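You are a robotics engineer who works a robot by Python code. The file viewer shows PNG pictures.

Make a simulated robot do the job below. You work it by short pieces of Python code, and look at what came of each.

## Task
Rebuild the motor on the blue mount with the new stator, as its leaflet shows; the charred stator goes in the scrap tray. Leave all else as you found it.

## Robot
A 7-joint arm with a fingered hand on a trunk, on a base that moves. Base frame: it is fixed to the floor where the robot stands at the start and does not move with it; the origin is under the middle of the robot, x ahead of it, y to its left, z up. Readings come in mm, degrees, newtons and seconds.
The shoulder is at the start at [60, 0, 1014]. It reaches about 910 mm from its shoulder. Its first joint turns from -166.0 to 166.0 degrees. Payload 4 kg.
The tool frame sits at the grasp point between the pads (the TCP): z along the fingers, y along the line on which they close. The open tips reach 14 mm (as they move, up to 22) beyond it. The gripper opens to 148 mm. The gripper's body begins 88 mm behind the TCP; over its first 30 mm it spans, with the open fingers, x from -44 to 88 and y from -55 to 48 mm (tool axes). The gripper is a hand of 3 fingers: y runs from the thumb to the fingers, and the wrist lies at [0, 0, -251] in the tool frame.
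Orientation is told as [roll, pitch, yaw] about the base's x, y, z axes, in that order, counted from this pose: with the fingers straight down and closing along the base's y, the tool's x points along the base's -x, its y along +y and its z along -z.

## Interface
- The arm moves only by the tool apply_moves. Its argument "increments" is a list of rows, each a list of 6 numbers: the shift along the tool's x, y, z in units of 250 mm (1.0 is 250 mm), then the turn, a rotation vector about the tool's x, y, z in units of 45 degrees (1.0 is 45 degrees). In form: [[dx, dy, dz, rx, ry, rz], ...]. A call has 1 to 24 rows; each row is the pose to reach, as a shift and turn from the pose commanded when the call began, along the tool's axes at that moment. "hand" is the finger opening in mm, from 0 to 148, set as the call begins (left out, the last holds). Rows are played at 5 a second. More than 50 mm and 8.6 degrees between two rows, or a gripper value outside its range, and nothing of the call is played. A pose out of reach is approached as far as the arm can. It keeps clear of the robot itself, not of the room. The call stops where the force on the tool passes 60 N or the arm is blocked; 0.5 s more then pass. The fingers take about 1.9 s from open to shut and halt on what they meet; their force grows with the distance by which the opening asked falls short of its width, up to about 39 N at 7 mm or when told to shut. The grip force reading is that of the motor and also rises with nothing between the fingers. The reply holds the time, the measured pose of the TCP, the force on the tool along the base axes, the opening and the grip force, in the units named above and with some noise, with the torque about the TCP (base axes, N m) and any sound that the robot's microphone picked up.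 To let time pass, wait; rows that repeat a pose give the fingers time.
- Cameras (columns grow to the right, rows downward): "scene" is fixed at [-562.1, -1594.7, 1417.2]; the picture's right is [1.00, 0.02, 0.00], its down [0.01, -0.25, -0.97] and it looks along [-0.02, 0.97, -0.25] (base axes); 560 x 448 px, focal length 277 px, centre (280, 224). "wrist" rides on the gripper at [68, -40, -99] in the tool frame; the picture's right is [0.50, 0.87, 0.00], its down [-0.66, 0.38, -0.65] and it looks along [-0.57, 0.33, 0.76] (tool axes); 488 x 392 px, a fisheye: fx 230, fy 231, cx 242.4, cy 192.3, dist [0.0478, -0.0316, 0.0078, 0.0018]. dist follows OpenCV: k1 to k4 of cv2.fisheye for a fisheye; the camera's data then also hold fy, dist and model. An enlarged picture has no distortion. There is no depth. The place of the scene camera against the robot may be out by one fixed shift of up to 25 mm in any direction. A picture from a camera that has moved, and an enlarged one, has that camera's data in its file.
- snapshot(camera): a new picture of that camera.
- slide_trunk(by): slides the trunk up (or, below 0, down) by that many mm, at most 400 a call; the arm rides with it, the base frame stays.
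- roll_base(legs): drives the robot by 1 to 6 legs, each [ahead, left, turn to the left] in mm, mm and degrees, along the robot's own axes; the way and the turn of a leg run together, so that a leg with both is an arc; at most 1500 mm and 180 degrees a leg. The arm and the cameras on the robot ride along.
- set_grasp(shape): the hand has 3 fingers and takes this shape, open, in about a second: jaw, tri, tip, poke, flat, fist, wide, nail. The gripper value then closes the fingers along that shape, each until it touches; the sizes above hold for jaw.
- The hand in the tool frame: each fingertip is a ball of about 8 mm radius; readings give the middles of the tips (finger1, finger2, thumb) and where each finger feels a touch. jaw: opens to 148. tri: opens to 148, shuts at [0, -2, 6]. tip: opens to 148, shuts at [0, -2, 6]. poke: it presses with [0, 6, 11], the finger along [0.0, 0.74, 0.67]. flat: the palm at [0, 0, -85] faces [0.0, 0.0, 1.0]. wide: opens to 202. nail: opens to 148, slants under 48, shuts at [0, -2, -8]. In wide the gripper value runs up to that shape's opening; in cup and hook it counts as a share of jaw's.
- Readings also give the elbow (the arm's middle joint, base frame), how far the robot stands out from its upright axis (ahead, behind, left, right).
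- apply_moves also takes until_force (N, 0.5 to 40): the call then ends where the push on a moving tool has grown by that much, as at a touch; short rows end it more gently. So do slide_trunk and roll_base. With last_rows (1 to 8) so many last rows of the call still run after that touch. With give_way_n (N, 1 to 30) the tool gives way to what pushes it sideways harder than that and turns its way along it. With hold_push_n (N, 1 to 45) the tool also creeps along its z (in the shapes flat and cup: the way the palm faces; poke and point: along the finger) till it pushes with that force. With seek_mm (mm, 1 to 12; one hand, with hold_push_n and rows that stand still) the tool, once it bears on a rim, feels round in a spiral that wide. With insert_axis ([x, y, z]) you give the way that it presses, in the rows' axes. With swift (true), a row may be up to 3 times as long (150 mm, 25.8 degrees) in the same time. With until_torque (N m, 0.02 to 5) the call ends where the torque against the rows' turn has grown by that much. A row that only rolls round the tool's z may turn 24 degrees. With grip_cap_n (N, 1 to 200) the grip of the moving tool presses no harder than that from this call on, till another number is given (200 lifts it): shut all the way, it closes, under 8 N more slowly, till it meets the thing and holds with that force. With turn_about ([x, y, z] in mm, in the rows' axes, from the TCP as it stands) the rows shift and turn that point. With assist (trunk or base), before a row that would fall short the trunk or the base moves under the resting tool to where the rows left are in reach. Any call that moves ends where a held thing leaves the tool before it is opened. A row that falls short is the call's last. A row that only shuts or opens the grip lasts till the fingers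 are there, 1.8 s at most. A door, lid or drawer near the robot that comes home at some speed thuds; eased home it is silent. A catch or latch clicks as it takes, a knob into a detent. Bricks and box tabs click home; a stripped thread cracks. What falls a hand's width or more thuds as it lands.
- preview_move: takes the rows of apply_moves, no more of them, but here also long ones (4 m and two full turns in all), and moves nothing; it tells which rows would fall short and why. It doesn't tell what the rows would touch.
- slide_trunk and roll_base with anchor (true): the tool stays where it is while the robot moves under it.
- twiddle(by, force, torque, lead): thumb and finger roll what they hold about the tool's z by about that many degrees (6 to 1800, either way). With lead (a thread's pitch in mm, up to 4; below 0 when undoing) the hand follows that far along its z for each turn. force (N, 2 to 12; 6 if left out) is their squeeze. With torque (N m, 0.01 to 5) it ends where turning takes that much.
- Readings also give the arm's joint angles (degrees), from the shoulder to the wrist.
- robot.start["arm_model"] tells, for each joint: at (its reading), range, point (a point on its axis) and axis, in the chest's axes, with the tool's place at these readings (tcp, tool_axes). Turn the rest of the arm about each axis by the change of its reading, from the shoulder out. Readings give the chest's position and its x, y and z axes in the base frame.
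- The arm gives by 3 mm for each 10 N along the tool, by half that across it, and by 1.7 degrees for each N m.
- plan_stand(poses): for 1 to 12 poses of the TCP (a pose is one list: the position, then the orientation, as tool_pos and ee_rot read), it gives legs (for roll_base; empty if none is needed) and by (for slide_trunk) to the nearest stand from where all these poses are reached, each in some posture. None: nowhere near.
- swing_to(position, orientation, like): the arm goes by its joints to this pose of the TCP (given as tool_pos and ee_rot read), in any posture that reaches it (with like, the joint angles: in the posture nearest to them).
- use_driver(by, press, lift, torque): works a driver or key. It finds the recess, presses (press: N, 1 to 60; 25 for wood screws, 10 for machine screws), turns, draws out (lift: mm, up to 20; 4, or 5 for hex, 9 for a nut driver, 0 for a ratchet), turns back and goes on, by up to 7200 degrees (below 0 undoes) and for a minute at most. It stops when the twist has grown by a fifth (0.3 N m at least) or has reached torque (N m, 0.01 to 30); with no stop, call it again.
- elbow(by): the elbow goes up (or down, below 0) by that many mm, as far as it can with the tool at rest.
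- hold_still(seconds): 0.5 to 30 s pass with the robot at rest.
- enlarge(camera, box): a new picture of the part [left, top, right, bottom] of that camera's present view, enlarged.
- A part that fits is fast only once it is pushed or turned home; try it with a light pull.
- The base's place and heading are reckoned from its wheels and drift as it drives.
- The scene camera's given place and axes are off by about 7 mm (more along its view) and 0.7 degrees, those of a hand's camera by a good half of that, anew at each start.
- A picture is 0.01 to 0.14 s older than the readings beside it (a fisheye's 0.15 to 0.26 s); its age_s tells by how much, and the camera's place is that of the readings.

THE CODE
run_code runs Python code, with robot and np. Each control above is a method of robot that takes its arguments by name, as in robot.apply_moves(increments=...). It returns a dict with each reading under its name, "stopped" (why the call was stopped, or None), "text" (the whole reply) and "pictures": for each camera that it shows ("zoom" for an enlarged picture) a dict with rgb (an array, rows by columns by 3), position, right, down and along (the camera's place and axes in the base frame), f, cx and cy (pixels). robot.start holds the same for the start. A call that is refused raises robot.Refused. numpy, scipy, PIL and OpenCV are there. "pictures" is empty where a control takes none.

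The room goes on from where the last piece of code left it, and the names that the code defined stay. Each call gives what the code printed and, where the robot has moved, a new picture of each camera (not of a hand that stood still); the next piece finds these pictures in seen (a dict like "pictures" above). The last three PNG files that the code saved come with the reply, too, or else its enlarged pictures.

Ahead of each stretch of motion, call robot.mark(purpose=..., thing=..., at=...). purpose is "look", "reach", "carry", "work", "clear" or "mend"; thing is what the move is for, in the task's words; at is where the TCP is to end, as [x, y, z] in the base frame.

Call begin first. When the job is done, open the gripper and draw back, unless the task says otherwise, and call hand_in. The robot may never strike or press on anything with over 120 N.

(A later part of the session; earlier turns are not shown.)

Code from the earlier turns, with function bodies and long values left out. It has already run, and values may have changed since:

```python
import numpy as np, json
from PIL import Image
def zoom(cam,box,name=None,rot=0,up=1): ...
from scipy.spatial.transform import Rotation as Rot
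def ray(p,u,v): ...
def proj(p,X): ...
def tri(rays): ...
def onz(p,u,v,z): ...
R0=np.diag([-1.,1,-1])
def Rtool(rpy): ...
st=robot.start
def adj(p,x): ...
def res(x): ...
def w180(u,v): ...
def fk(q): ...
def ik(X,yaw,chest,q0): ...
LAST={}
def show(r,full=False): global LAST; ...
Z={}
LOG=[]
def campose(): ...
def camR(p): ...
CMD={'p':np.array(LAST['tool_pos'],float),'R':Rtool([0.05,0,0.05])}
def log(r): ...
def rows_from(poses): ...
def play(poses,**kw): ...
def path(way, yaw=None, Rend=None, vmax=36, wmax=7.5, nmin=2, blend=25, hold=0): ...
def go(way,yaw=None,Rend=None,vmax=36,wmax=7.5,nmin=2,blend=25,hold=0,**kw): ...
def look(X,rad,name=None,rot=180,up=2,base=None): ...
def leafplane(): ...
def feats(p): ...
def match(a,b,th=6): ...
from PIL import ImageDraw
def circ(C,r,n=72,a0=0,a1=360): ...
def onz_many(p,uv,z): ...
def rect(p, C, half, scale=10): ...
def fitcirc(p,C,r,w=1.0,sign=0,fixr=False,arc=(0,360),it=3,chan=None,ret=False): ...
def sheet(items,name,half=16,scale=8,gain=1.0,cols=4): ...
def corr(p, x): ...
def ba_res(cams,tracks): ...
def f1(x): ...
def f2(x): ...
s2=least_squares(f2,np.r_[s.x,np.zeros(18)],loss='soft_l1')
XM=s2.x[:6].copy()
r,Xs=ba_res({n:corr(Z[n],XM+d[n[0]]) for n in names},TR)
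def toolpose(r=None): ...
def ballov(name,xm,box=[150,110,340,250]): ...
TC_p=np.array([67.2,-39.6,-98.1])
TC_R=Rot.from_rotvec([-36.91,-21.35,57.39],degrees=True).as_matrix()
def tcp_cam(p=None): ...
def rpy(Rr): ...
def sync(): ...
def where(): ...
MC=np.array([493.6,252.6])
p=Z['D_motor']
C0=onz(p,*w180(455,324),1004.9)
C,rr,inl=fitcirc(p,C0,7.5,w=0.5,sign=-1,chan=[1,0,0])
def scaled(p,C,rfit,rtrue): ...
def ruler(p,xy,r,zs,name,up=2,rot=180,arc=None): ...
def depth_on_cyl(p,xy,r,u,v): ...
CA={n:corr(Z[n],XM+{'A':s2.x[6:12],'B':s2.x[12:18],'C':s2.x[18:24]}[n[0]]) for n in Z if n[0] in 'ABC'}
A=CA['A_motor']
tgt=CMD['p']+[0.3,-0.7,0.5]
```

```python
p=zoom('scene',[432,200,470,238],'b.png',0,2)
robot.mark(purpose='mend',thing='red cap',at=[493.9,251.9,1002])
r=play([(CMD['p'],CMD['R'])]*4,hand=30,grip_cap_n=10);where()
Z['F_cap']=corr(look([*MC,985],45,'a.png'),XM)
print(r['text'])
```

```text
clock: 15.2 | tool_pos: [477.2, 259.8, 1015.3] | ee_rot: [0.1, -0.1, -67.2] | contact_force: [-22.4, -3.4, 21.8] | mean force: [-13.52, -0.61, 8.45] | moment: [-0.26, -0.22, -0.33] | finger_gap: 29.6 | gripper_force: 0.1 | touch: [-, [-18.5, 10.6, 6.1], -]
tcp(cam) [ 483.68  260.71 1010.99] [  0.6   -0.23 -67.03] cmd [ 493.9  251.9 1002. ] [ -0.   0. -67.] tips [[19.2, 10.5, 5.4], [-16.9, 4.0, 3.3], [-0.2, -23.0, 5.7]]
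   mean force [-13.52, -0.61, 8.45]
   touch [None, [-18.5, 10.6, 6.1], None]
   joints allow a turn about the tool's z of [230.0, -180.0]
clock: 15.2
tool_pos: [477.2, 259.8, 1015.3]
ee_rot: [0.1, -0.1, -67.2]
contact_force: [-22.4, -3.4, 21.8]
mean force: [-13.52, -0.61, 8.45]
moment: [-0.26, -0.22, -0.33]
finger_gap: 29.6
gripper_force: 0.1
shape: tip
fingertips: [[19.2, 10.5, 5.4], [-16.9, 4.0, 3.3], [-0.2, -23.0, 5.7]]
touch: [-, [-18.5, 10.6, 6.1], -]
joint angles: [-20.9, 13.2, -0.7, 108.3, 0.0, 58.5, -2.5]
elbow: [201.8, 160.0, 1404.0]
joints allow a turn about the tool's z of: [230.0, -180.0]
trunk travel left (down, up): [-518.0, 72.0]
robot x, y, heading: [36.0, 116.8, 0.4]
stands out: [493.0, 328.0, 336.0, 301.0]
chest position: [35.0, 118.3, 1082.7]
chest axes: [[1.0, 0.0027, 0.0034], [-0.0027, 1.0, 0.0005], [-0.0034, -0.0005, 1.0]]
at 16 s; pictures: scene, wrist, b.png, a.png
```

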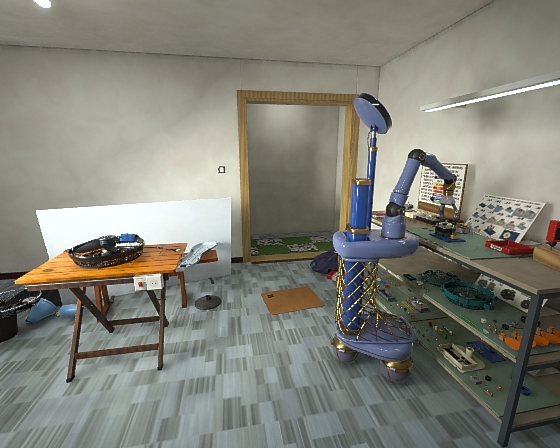

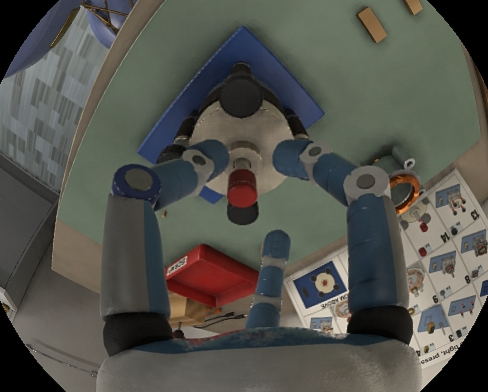

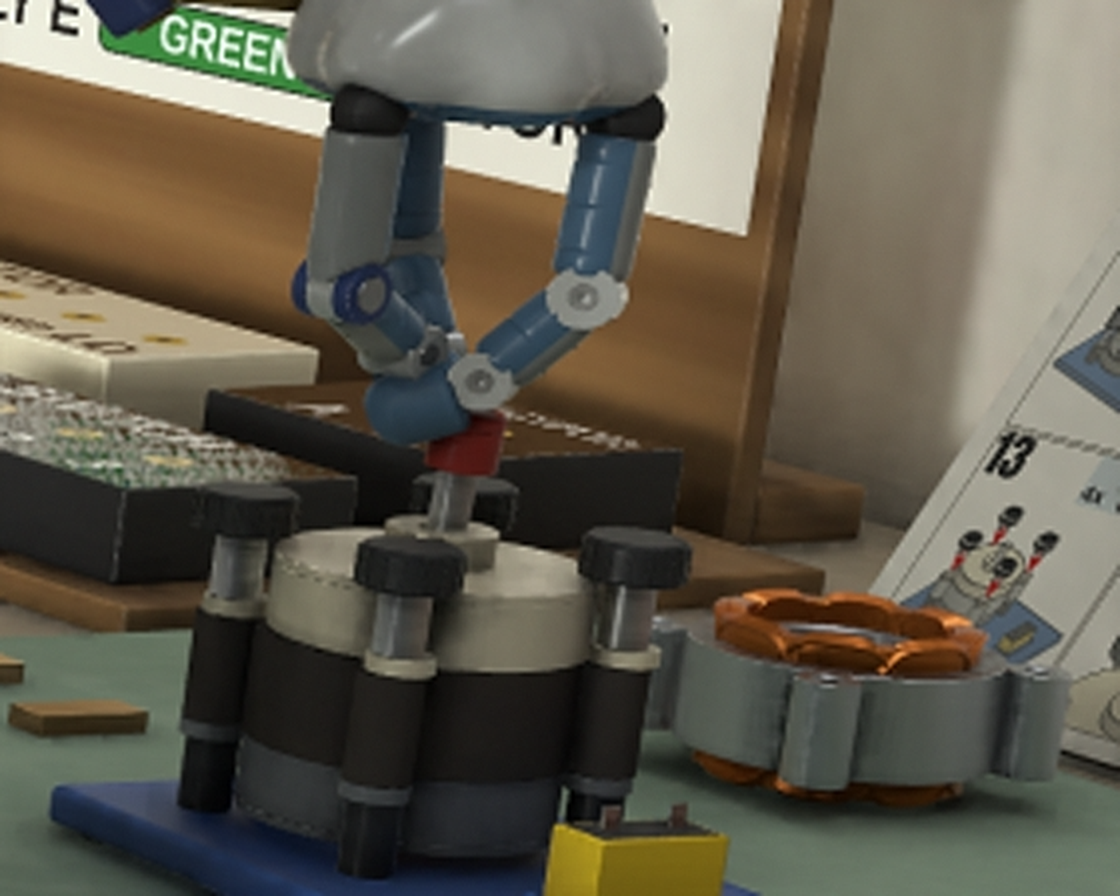

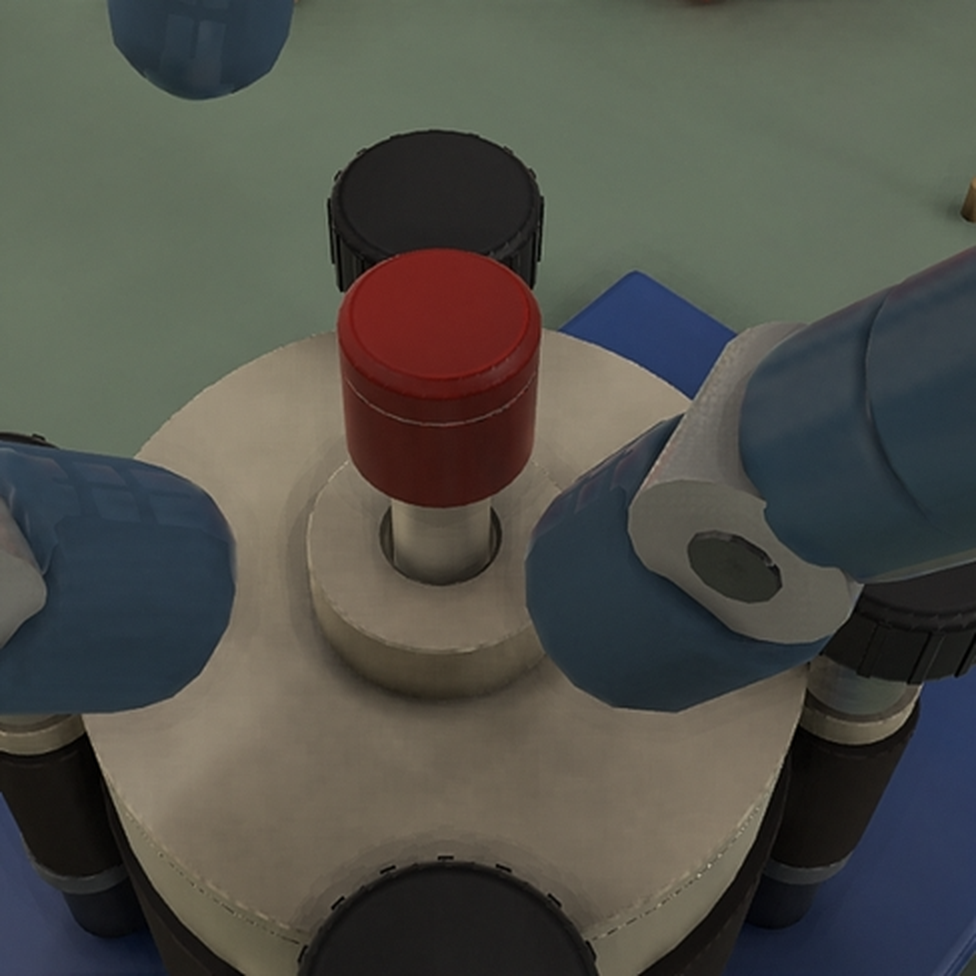

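```python
r=show(robot.hold_still(seconds=0.8));log(r);where()
Z['G_cap']=corr(look([*MC,975],65,'a.png'),XM);p=Z['G_cap']
C,rr,inl=fitcirc(p,onz(p,*proj(p,[*MC,1004.9]),1004.9),7.55,w=1.5,sign=-1,chan=[1,0,0],it=5);print('cap',C,rr,inl,scaled(p,C,rr,7.55))
C,rr,inl=fitcirc(p,[454.78,281.12,974.3],11.3,w=1.5,sign=-1,it=5);print('nut NL',C,rr,inl)
ballov('b.png',XM)
```

```text
clock: 16.6 | tool_pos: [486.1, 261.5, 1008.8] | ee_rot: [0.2, 0.3, -66.7] | contact_force: [2.1, 0.1, -0.9] | mean force: [0.69, 0.08, -0.29] | moment: [0.03, 0.0, 0.04] | finger_gap: 29.2 | gripper_force: 0.0 | touch: [-, [-17.6, 7.6, 5.7], -]
tcp(cam) [ 487.48  261.04 1006.62] [  0.21   0.28 -66.59] cmd [ 493.9  251.9 1002. ] [ -0.   0. -67.] tips [[19.2, 10.5, 5.4], [-21.0, 13.4, 7.4], [-0.2, -23.0, 5.7]]
   mean force [0.69, 0.08, -0.29]
   touch [None, [-17.6, 7.6, 5.7], None]
cap [ 494.2  250.4 1004.9] 8.60547200323465 0.6777777777777778 [ 485.25  256.81 1017.16]
nut NL [456.16 279.85 974.3 ] 12.186101078874756 0.4666666666666667
at 17 s; pictures: scene, wrist, a.png, b.png
```

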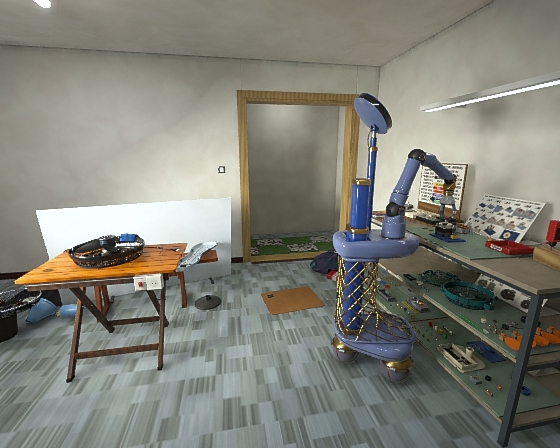

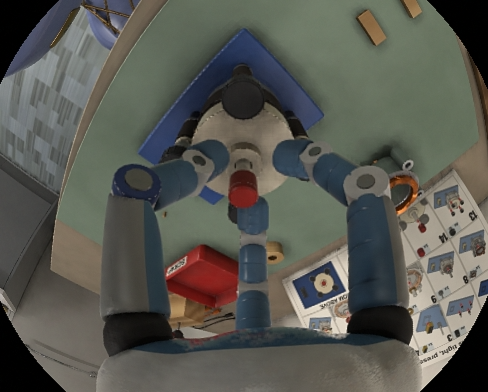

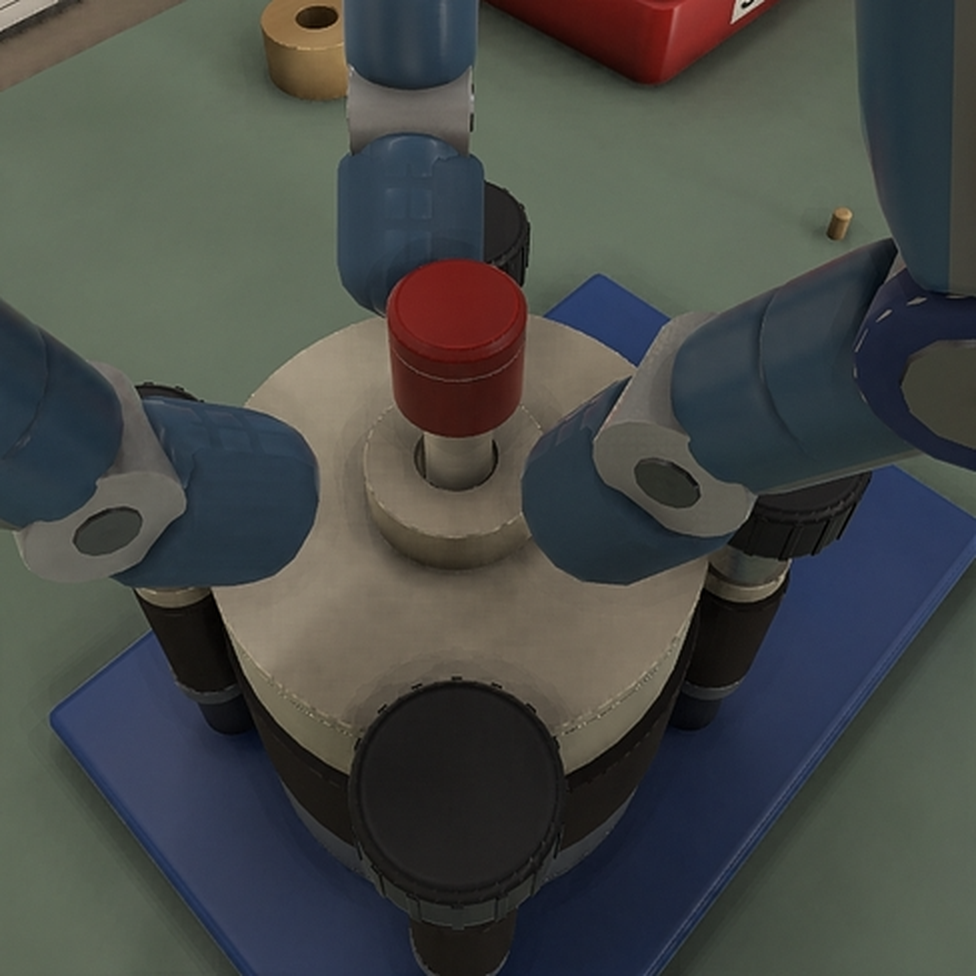

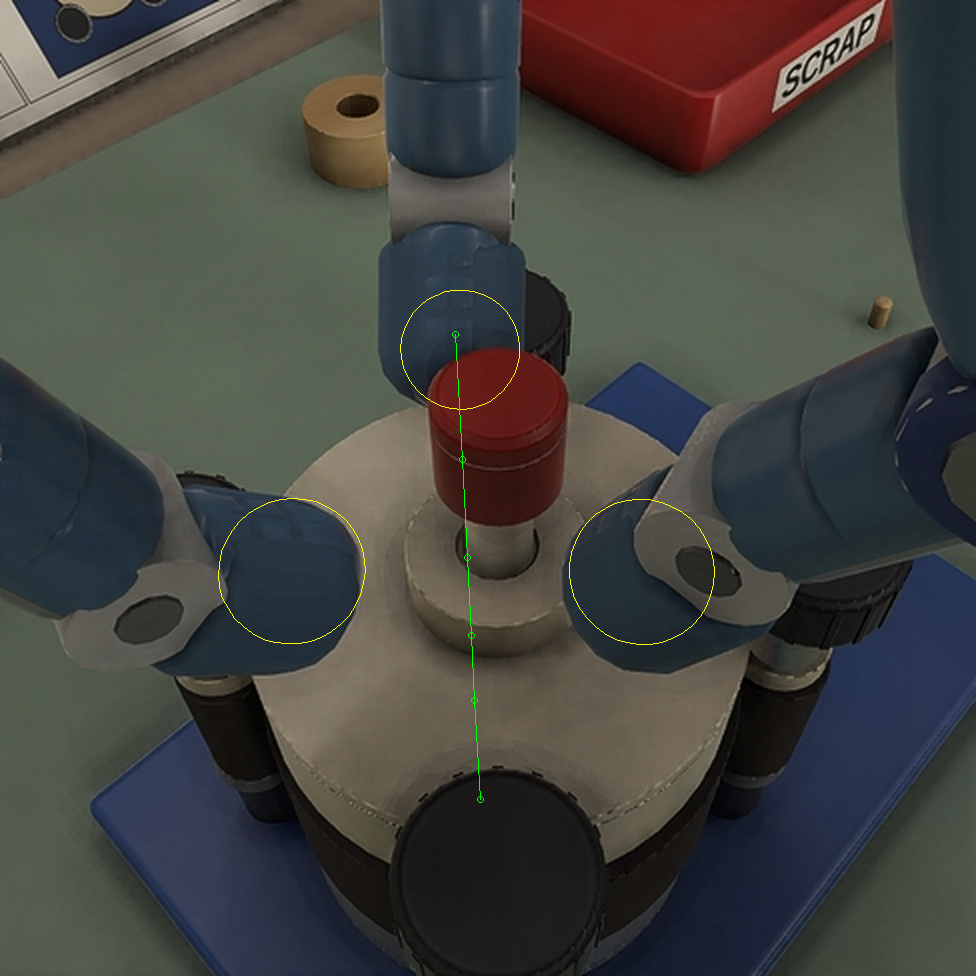

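```python
def fit2(p,uv,z,r,w=0.6,sign=-1,chan=None,fixr=False,arc=(0,360)):
    C0=onz(p,*uv,z);return fitcirc(p,C0,r,w=w,sign=sign,chan=chan,fixr=fixr,arc=arc)
p=Z['G_cap'];items=[]
C,rr,inl=fit2(p,w180(458,776),974.3,11.3);print('NL',C,rr,inl,scaled(p,C,rr,11.3));items.append(('NL',p,C,rr))
C,rr,inl=fit2(p,w180(457,304),1004.9,7.55,chan=[1,0,0]);print('cap',C,rr,inl,scaled(p,C,rr,7.55));items.append(('cap',p,C,rr))
C,rr,inl=fit2(p,w180(456,466),970.5,13.7,w=0.8,sign=0);print('hub',C,rr,inl);items.append(('hub',p,C,[rr,6.2]))
p=CA['C_motor']
C,rr,inl=fitcirc(p,[*MC,970.5],13.7,w=0.8,sign=0);print('hub C',C,rr,inl);items.append(('hubC',p,C,[rr,6.2]))
p=CA['A_motor']
C,rr,inl=fitcirc(p,[*MC,970.5],13.7,w=0.8,sign=0);print('hub A',C,rr,inl);items.append(('hubA',p,C,[rr,6.2]))
for n in 'ABC':
    p=CA[n+'_motor']
    for k in ['nNL','nFR']:
        C,rr,inl=fitcirc(p,[*Xs[k][:2],974.3],11.3,w=0.5,sign=-1);print(n,k,C,round(rr,3),inl)
sheet(items,'a.png',half=18,scale=9,gain=1.3,cols=3)
print(tcp_cam()[0])
```

```text
NL [456.19 278.94 974.3 ] 11.407652915108265 0.888888888888889 [455.86 279.17 975.53]
cap [ 494.95  249.77 1004.9 ] 7.524642800215288 0.7777777777777778 [ 495.2   249.59 1004.56]
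hub [494.42 250.9  970.5 ] 14.037749027068687 0.24444444444444446
hub C [493.63 252.65 970.5 ] 13.935374550979317 0.5222222222222223
hub A [493.44 252.29 970.5 ] 13.752374710194909 0.5111111111111111
A nNL [454.85 281.38 974.3 ] 11.296 0.8555555555555555
A nFR [532.27 223.99 974.3 ] 11.279 0.8222222222222222
B nNL [454.96 281.38 974.3 ] 11.385 0.8777777777777778
B nFR [532.29 224.06 974.3 ] 11.34 0.9888888888888889
C nNL [454.86 281.07 974.3 ] 11.503 0.8666666666666667
C nFR [532.26 224.2  974.3 ] 11.33 0.9555555555555556
[ 487.48  261.04 1006.62]
at 17 s; pictures: a.png
```

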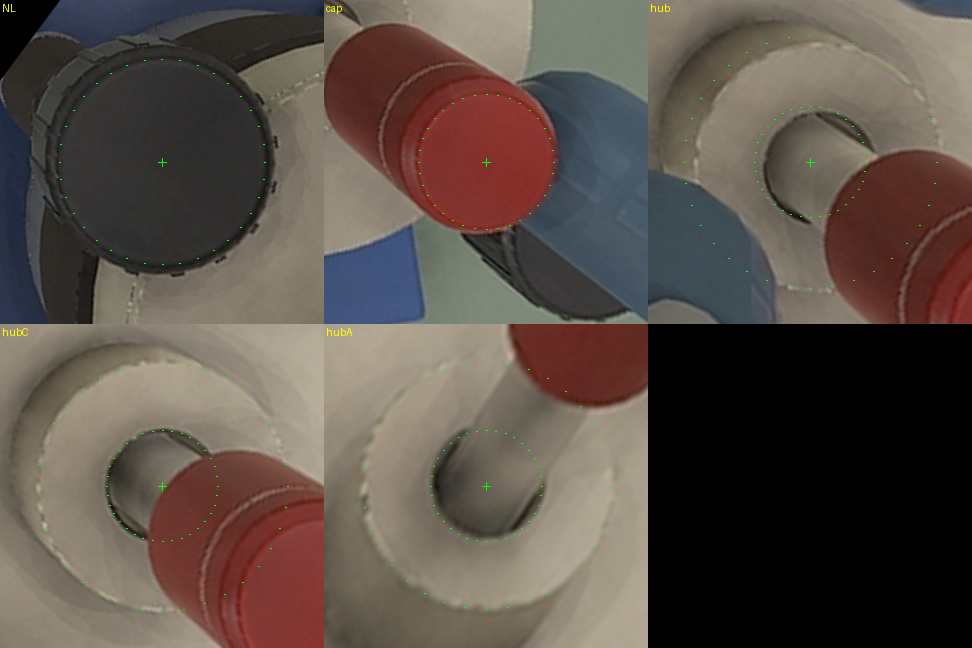

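```python
sync()
robot.mark(purpose='mend',thing='red cap',at=[495,250,1002.5])
r=go([495.1,249.9,1002.5],yaw=-67,vmax=8,hold=1);where()
p=Z['H_cap']=corr(look([*MC,985],45,'a.png'),XM)
def capfit(p,guess):
    best=None
    for dx in (-1,0,1):
        for dy in (-1,0,1):
            C,rr,inl=fitcirc(p,np.array(guess,float)+[dx,dy,0],7.55,w=0.6,sign=-1,chan=[1,0,0])
            if abs(rr-7.55)<0.35 and (best is None or inl>best[2]): best=(C,rr,inl)
    return best
b=capfit(p,[495,249.8,1004.9]);print(b,scaled(p,b[0],b[1],7.55)-tcp_cam()[0])
```

```text
clock: 17.6 | tool_pos: [500.1, 241.0, 998.7] | ee_rot: [-0.1, -0.1, -67.5] | contact_force: [0.5, -0.1, -0.1] | moment: [0.0, 0.0, -0.03] | finger_gap: 29.6 | gripper_force: 0.0
tcp(cam) [500.94 240.44 999.7 ] [  0.01  -0.17 -67.48] cmd [ 495.1  249.9 1002.5] [  0.   0. -67.] tips [[19.8, 10.9, 6.1], [-19.8, 10.4, 5.6], [-0.2, -23.0, 5.7]]
   joints allow a turn about the tool's z of [190.0, -220.0]
(array([ 496.25,  248.89, 1004.9 ]), np.float64(7.749994664146687), np.float64(0.7999999999999999)) [-6.26  9.35  7.59]
at 18 s; pictures: scene, wrist, a.png
```

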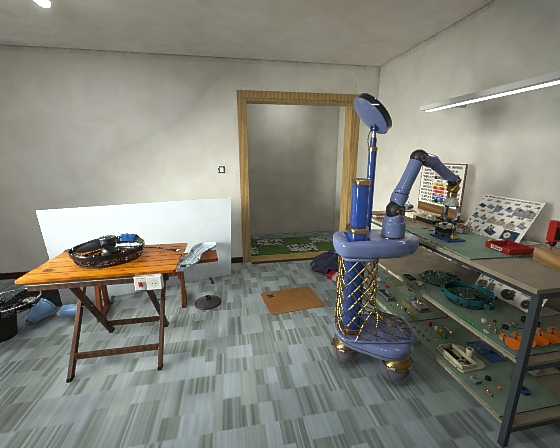

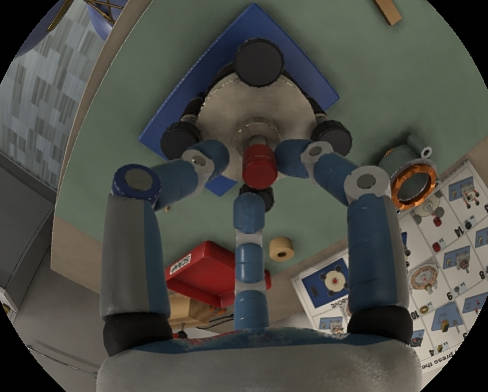

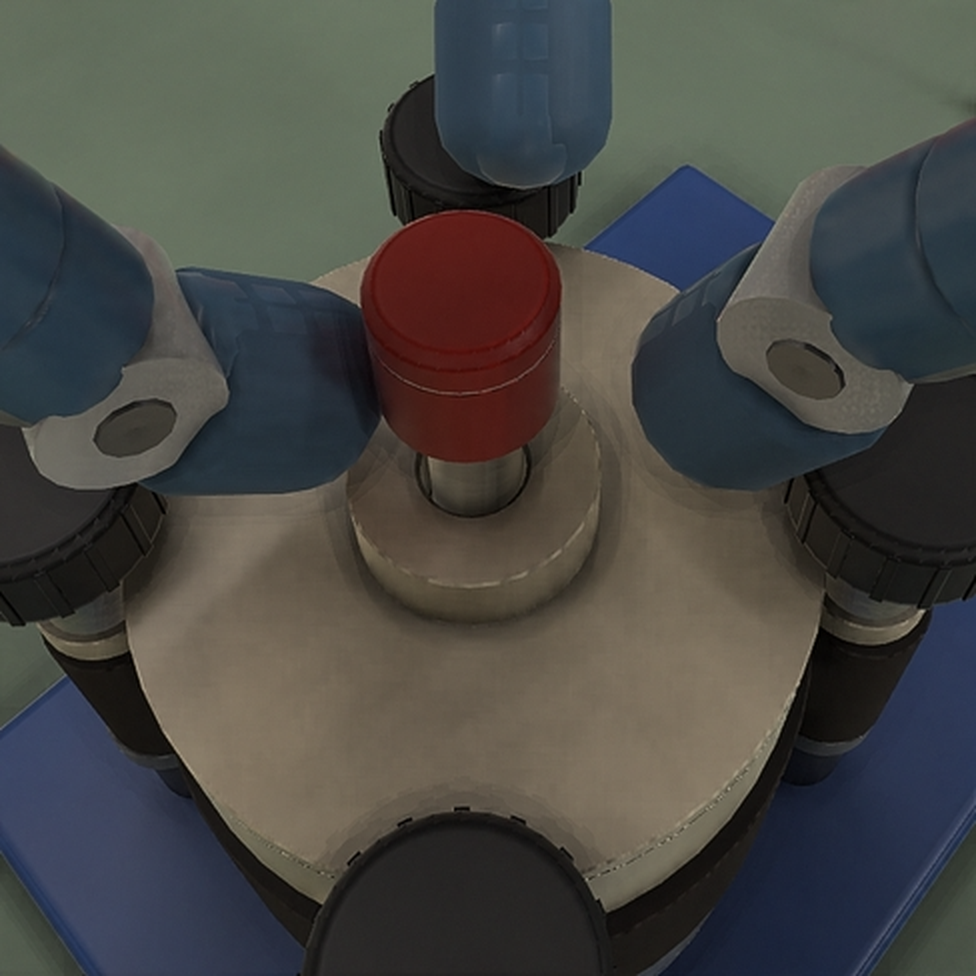

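```python
old=LOG[-2];Ps,Rs=old['cp']-old['cR']@TC_R.T@TC_p,old['cR']@TC_R.T
dloc=Rs.T@(CMD['p']-Ps);Rloc=Rs.T@CMD['R']
CMD['p']=old['cmd']+old['cmdR']@dloc;CMD['R']=old['cmdR']@Rloc
print(CMD['p'],rpy(CMD['R']))
def bestcirc(p,guess,r,sign=-1,chan=None,span=2,step=1.0,tol=0.35,w=0.6,arc=(0,360)):
    best=None
    for dx in np.arange(-span,span+.01,step):
        for dy in np.arange(-span,span+.01,step):
            try: C,rr,inl=fitcirc(p,np.array(guess,float)+[dx,dy,0],r,w=w,sign=sign,chan=chan,it=2,arc=arc)
            except Exception: continue
            if abs(rr-r)<tol and (best is None or inl>best[2]): best=(C,rr,inl)
    if best is None: return None
    return fitcirc(p,best[0],best[1],w=0.4,sign=sign,chan=chan,it=2,arc=arc)
def shift_from(obs):
    # obs: (picture, seen centre, known centre); returns where the known frame lies in this picture
    rays=[]
    for p,C,X in obs:
        d=C-p['position'];rays.append((p['position']-np.array(X),d/np.linalg.norm(d)))
    return tri(rays)
NUT={'NL':np.array([454.85,281.2,974.3]),'NR':np.array([465.1,213.95,974.3]),'FR':np.array([532.3,224.1,974.3]),'FL':np.array([522.05,291.35,974.3])}
CAP=np.array([493.57,252.6,1004.9])
pn=corr(look(NUT['NL'],22),XM);bn=bestcirc(pn,NUT['NL']+[1.5,-2.5,0],11.4);print(bn)
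t,e=shift_from([(p,b[0],CAP),(pn,bn[0],NUT['NL'])]);print(t,e)
print('true tcp in motor frame',tcp_cam()[0]-t,'cmd',CMD['p'])
```

```text
[501.43 240.68 997.93] [ -0.21  -0.28 -67.41]
(array([456.91, 278.87, 974.3 ]), np.float64(11.491049334367673), np.float64(0.5666666666666667))
[ 1.44 -2.55  2.25] [0.39, 0.39]
true tcp in motor frame [499.5  242.99 997.45] cmd [501.43 240.68 997.93]
at 18 s; pictures: 122_zoom.png
```

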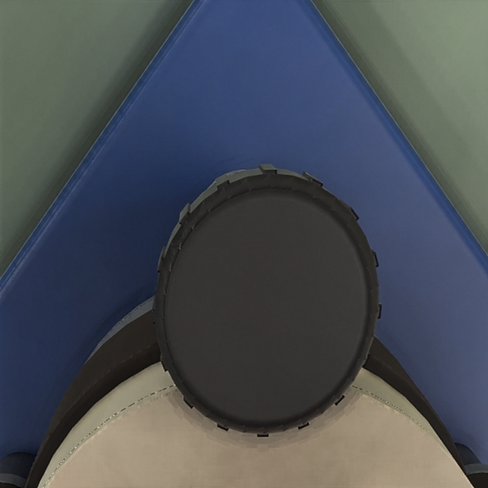

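```python
dl=np.r_[CAP[:2],1001.8]-(tcp_cam()[0]-t)
r=go(CMD['p']+dl,yaw=-67,vmax=8,hand=24,hold=1);where()
p=Z['I_cap']=corr(look([*MC,985],45,'a.png'),XM)
b=capfit(p,[495,249.8,1004.9]);pn=corr(look(NUT['NL'],22),XM);bn=bestcirc(pn,NUT['NL']+[1.5,-2.5,0],11.4)
t,e=shift_from([(p,b[0],CAP),(pn,bn[0],NUT['NL'])]);print(b,bn,t,e)
off=np.r_[CAP[:2],1001.8]-(tcp_cam()[0]-t);print('offset',off)
if np.linalg.norm(off[:2])<1.5:
    r=play([(CMD['p']+off*0.7,CMD['R'])]*4,hand=13,grip_cap_n=10);where()
    look([*MC,985],45,'b.png')
```

```text
clock: 18.5 | tool_pos: [494.2, 248.0, 1002.4] | ee_rot: [0.1, 0.3, -67.0] | contact_force: [0.6, 0.0, -0.1] | moment: [0.0, -0.03, 0.02] | finger_gap: 22.2 | gripper_force: 0.0
tcp(cam) [ 493.64  249.29 1002.7 ] [  0.14   0.34 -66.96] cmd [ 495.5   250.28 1002.28] [ -0.   0. -67.] tips [[16.0, 8.9, 6.0], [-15.7, 8.8, 5.7], [-0.3, -18.9, 5.9]]
   joints allow a turn about the tool's z of [230.0, -220.0]
(array([ 494.35,  248.4 , 1004.9 ]), np.float64(7.783884617834224), np.float64(0.7666666666666667)) (array([454.98, 278.97, 974.3 ]), np.float64(11.691593327405352), np.float64(0.7222222222222222)) [-0.85 -2.43  2.9 ] [0.6, 0.6]
offset [-0.93  0.87  2.  ]
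clock: 20.4 | tool_pos: [493.9, 251.2, 1002.4] | ee_rot: [0.0, 0.3, -66.9] | contact_force: [-1.2, -0.7, 0.9] | mean force: [-0.67, 0.05, 0.13] | moment: [0.01, 0.03, 0.06] | finger_gap: 14.4 | gripper_force: 6.4 | touch: [[8.2, 4.9, 5.4], [-5.1, 3.4, 5.4], [1.9, -9.4, 5.8]]
tcp(cam) [ 493.24  251.11 1004.64] [  0.07   0.27 -66.88] cmd [ 494.85  250.89 1003.68] [ -0.   0. -67.] tips [[13.0, 8.5, 5.9], [-11.0, 6.4, 4.1], [0.9, -14.9, 5.9]]
   mean force [-0.67, 0.05, 0.13]
   touch [[8.2, 4.9, 5.4], [-5.1, 3.4, 5.4], [1.9, -9.4, 5.8]]
   joints allow a turn about the tool's z of [230.0, -220.0]
at 20 s; pictures: scene, wrist, a.png, b.png
```

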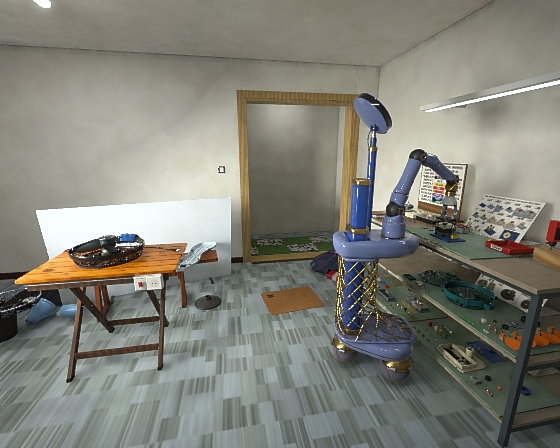

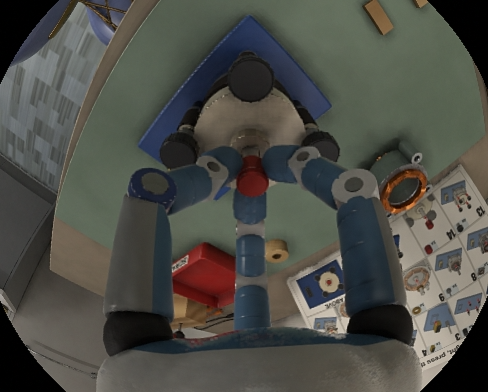

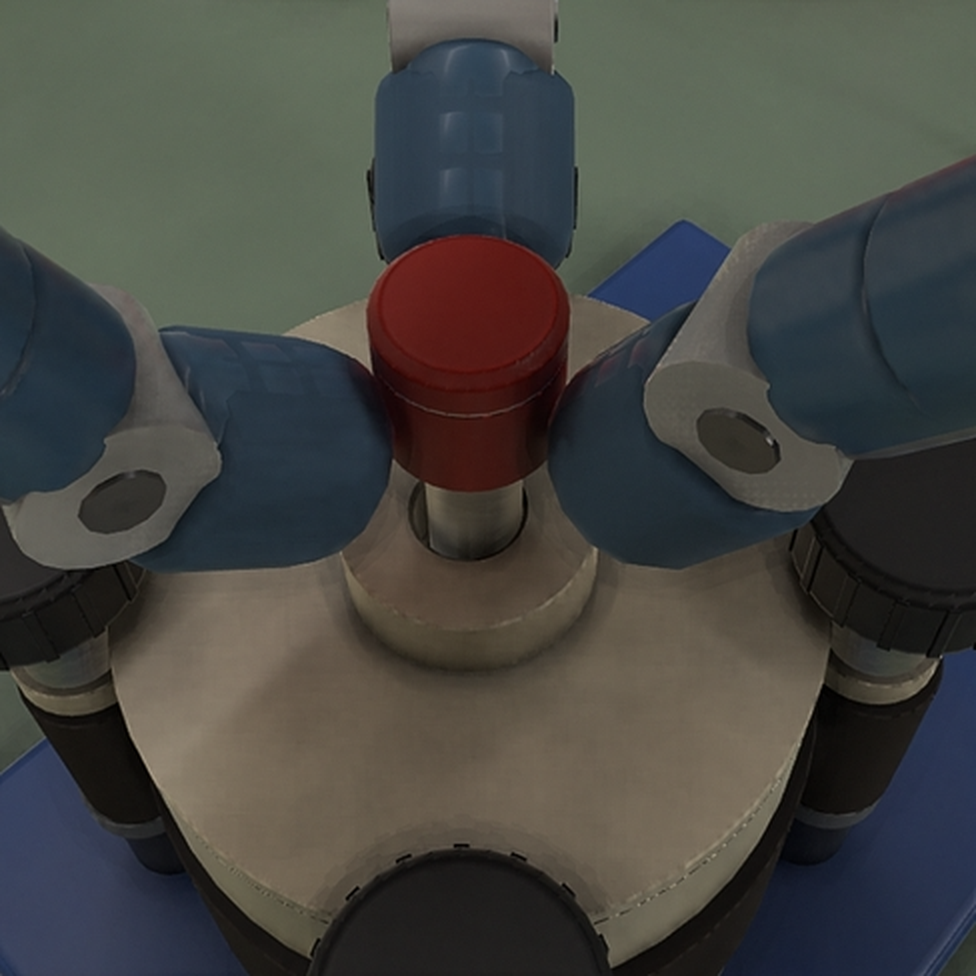

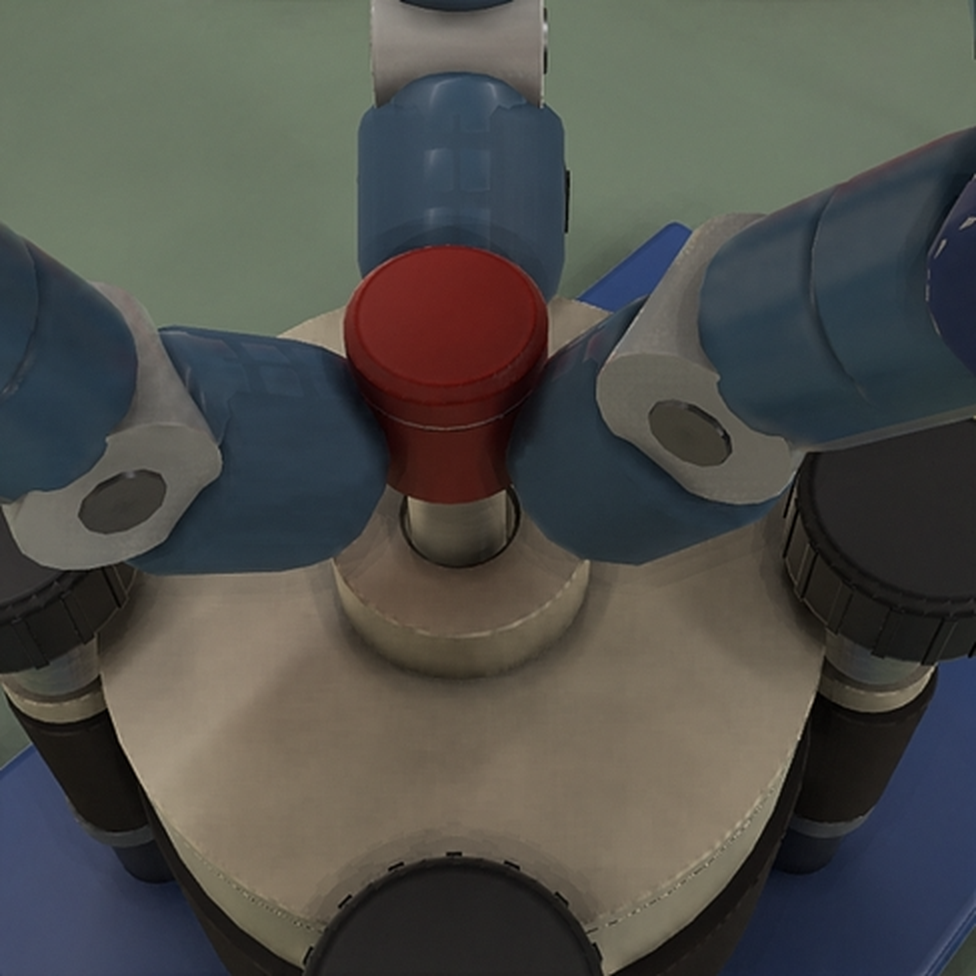

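```python
robot.mark(purpose='work',thing='red cap',at=[494.8,250.9,1028])
P0=CMD['p'].copy()
r=play([(P0+[0,0,z],CMD['R']) for z in (0,0,1,2.5,4,6,8,10,13,16,20,24)],hand=9.5,grip_cap_n=10,until_force=22);where()
look([*MC,995],50,'a.png')
p=zoom('scene',[432,200,470,238],'b.png',0,2)
```

```text
clock: 23.3 | tool_pos: [494.0, 248.4, 1028.9] | ee_rot: [0.1, 0.3, -67.0] | contact_force: [0.3, -0.1, -0.7] | moment: [0.03, -0.02, -0.02] | finger_gap: 13.7 | gripper_force: 6.7 | touch: [[8.6, 5.0, 5.9], [-6.3, 5.3, 4.8], [1.9, -8.9, 6.2]] | heard: pop
tcp(cam) [ 494.51  250.39 1029.56] [  0.18   0.23 -66.92] cmd [ 494.85  250.89 1027.68] [ -0.   0. -67.] tips [[13.0, 8.5, 5.9], [-11.0, 6.4, 4.1], [0.3, -13.7, 5.7]]
   touch [[8.6, 5.0, 5.9], [-6.3, 5.3, 4.8], [1.9, -8.9, 6.2]]
   joints allow a turn about the tool's z of [230.0, -170.0]
   heard pop
at 23 s; pictures: scene, wrist, a.png, b.png
```

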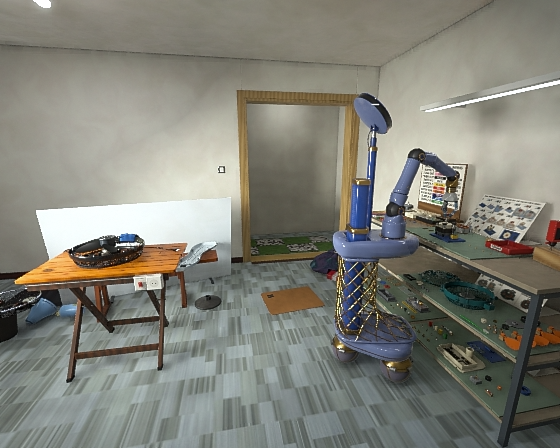

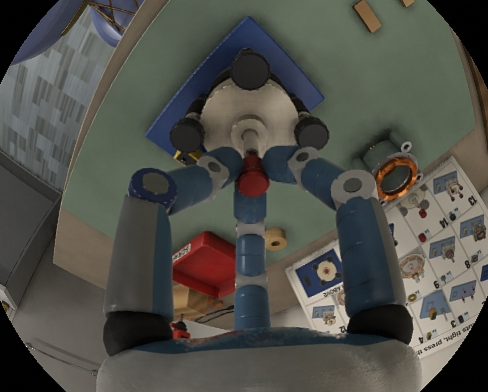

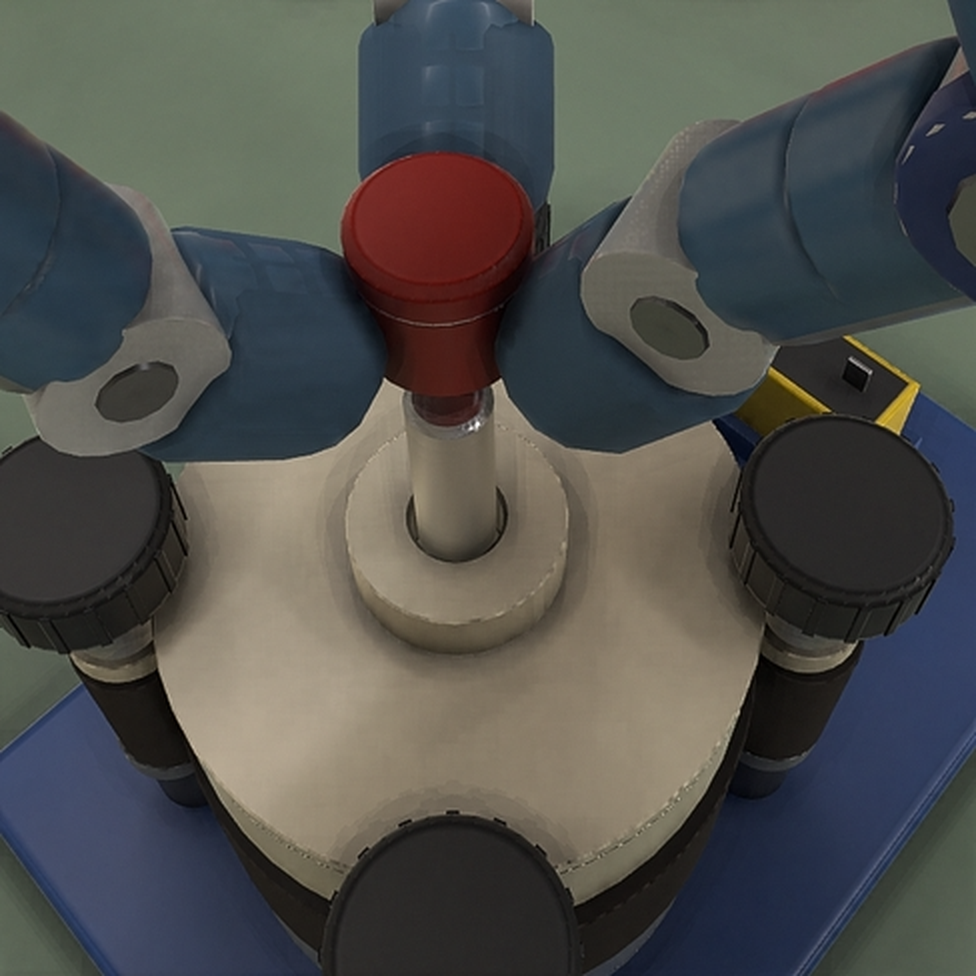

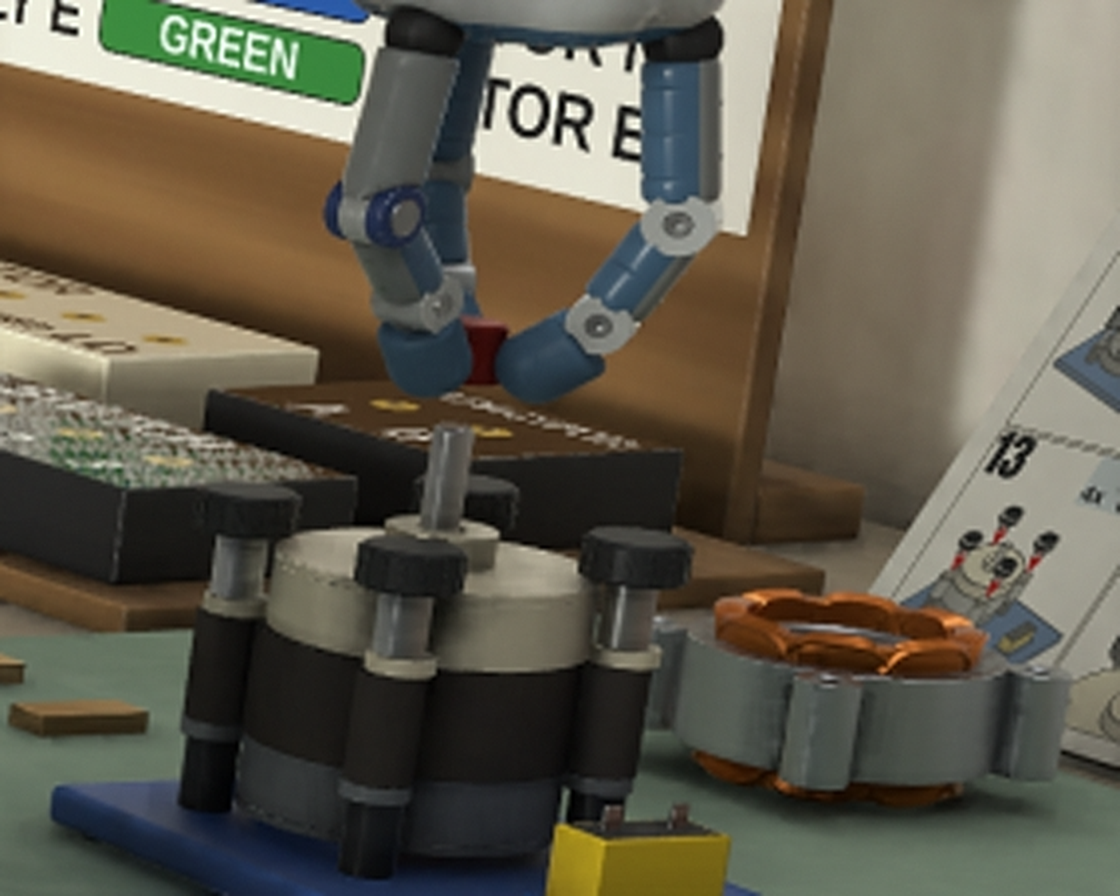

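```python
p=Z['J_cap']=corr(look([*MC,995],50),XM);P,R=tcp_cam()
C,rr,inl=fit2(p,w180(438,219),P[2]+2,7.6,chan=[1,0,0]);X=scaled(p,C,rr,7.6);print('cap in tool',R.T@(X-P),rr,inl)
Z['J_motor']=corr(look([*MC,965],70),XM);pm=Z['J_motor']
obs=[]
for k in ['NL','NR','FL']:
    b=bestcirc(pm,NUT[k]+[0.5,-2.5,0],11.4,span=1);print(k,b)
    if b: obs.append((pm,b[0],NUT[k]))
t,e=shift_from(obs);print(t,e)
print('shaft top',depth_on_cyl(p,MC+t[:2],5,*w180(451,441))-t)
ps_=corr(look([683,362,900],60),XM)
for k in ['lL','lN']:
    print(k,Xs[k],bestcirc(ps_,Xs[k]+[0,-1,0],8.3,span=2))
A=CA['A_pegs']
pegs=[]
for top,bot in [((190,637),(187,660)),((376,696),(372,720)),((574,760),(566,784)),((784,826),(772,851))]:
    o,d=ray(A,*w180(*top));pegs.append((o,d))
    print([onz(A,*w180(*top),z) for z in (874,878)],onz(A,*w180(*bot),867))
print('mount corner',tri([ray(CA['A_motor'],*w180(204,777)),ray(CA['B_motor'],*w180(346,930)),ray(CA['C_motor'],*w180(80,574))]))
print('peg1',tri([pegs[0],ray(CA['C_motor'],*w180(866,42))]))
```

```text
cap in tool [-0.11  1.1  -1.34] 7.548672674491206 0.7777777777777778
NL (array([456.4 , 279.74, 974.3 ]), np.float64(11.574625340790446), np.float64(0.8666666666666667))
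NR (array([466.82, 212.2 , 974.3 ]), np.float64(11.473202684273364), np.float64(0.9666666666666667))
FL (array([524.27, 290.07, 974.3 ]), np.float64(11.486949462149786), np.float64(0.7666666666666666))
[ 1.44 -1.27  1.09] [0.13, 0.09, 0.09]
shaft top [489.4  255.31 999.05]
lL [645.38 391.14 908.  ] (array([647.08, 391.44, 908.  ]), np.float64(8.349568816048805), np.float64(0.7777777777777778))
lN [654.74 323.13 908.67] (array([655.84, 320.3 , 908.67]), np.float64(8.060009391304169), np.float64(0.3666666666666667))
[array([548.35,  63.68, 874.  ]), array([545.93,  62.81, 878.  ])] [545.76  62.75 867.  ]
[array([556.03,  14.48, 874.  ]), array([553.53,  14.11, 878.  ])] [553.28  13.32 867.  ]
[array([563.45, -35.25, 874.  ]), array([560.88, -35.09, 878.  ])] [560.46 -35.88 867.  ]
[array([571.39, -84.94, 874.  ]), array([568.73, -84.27, 878.  ])] [567.92 -85.19 867.  ]
mount corner (array([446.34, 295.72, 928.55]), [39.82, 31.59, 70.58])
peg1 (array([547.96,  63.51, 874.77]), [0.07, 0.07])
at 23 s; pictures: 147_zoom.png, 150_zoom.png, 152_zoom.png
```

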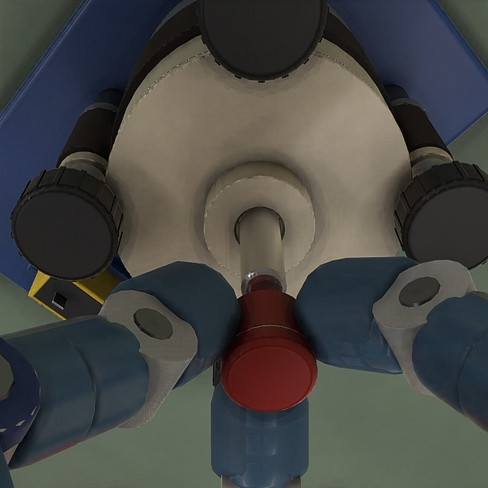

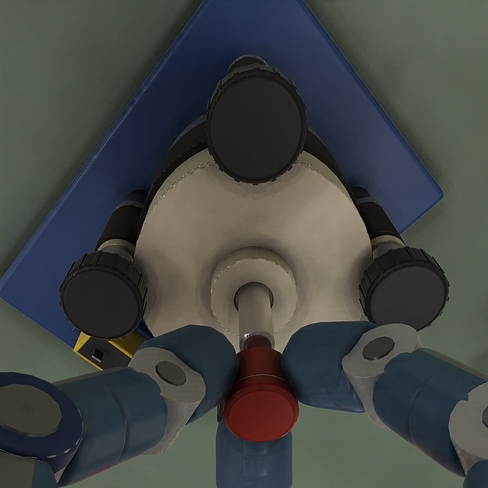

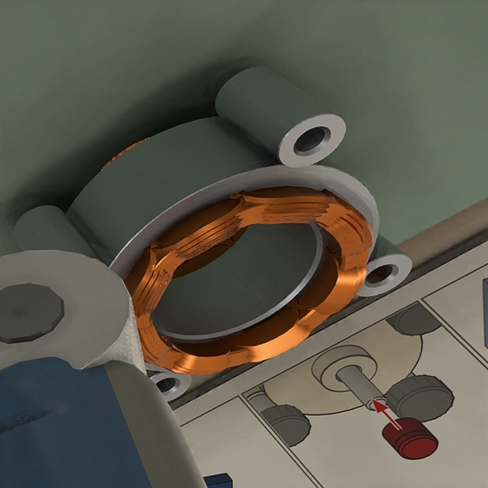

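```python
robot.mark(purpose='carry',thing='red cap',at=[480,50,880])
r=go([[486,120,1015],[480,50,950],[480,50,889]],yaw=-67,blend=60,hold=0);where()
Z['K_full']=campose()
Z['K_pegs']=corr(look([556,10,870],90,'a.png'),XM)
Z['K_cap']=corr(look([480,50,880],40,'b.png'),XM)
```

```text
clock: 25.9 | tool_pos: [479.4, 50.3, 889.2] | ee_rot: [0.1, 0.3, -67.0] | contact_force: [-0.3, -1.4, -0.5] | moment: [-0.02, 0.02, -0.01] | finger_gap: 13.8 | gripper_force: 6.3 | touch: [[8.1, 5.0, 6.0], [-6.2, 5.6, 5.5], [1.9, -8.6, 6.7]]
tcp(cam) [478.85  49.84 888.63] [  0.07   0.27 -66.86] cmd [480.  50. 889.] [ -0.   0. -67.] tips [[12.8, 7.9, 5.2], [-11.0, 6.4, 4.1], [0.3, -13.7, 5.7]]
   touch [[8.1, 5.0, 6.0], [-6.2, 5.6, 5.5], [1.9, -8.6, 6.7]]
   joints allow a turn about the tool's z of [260.0, -190.0]
at 26 s; pictures: scene, wrist, a.png, b.png
```

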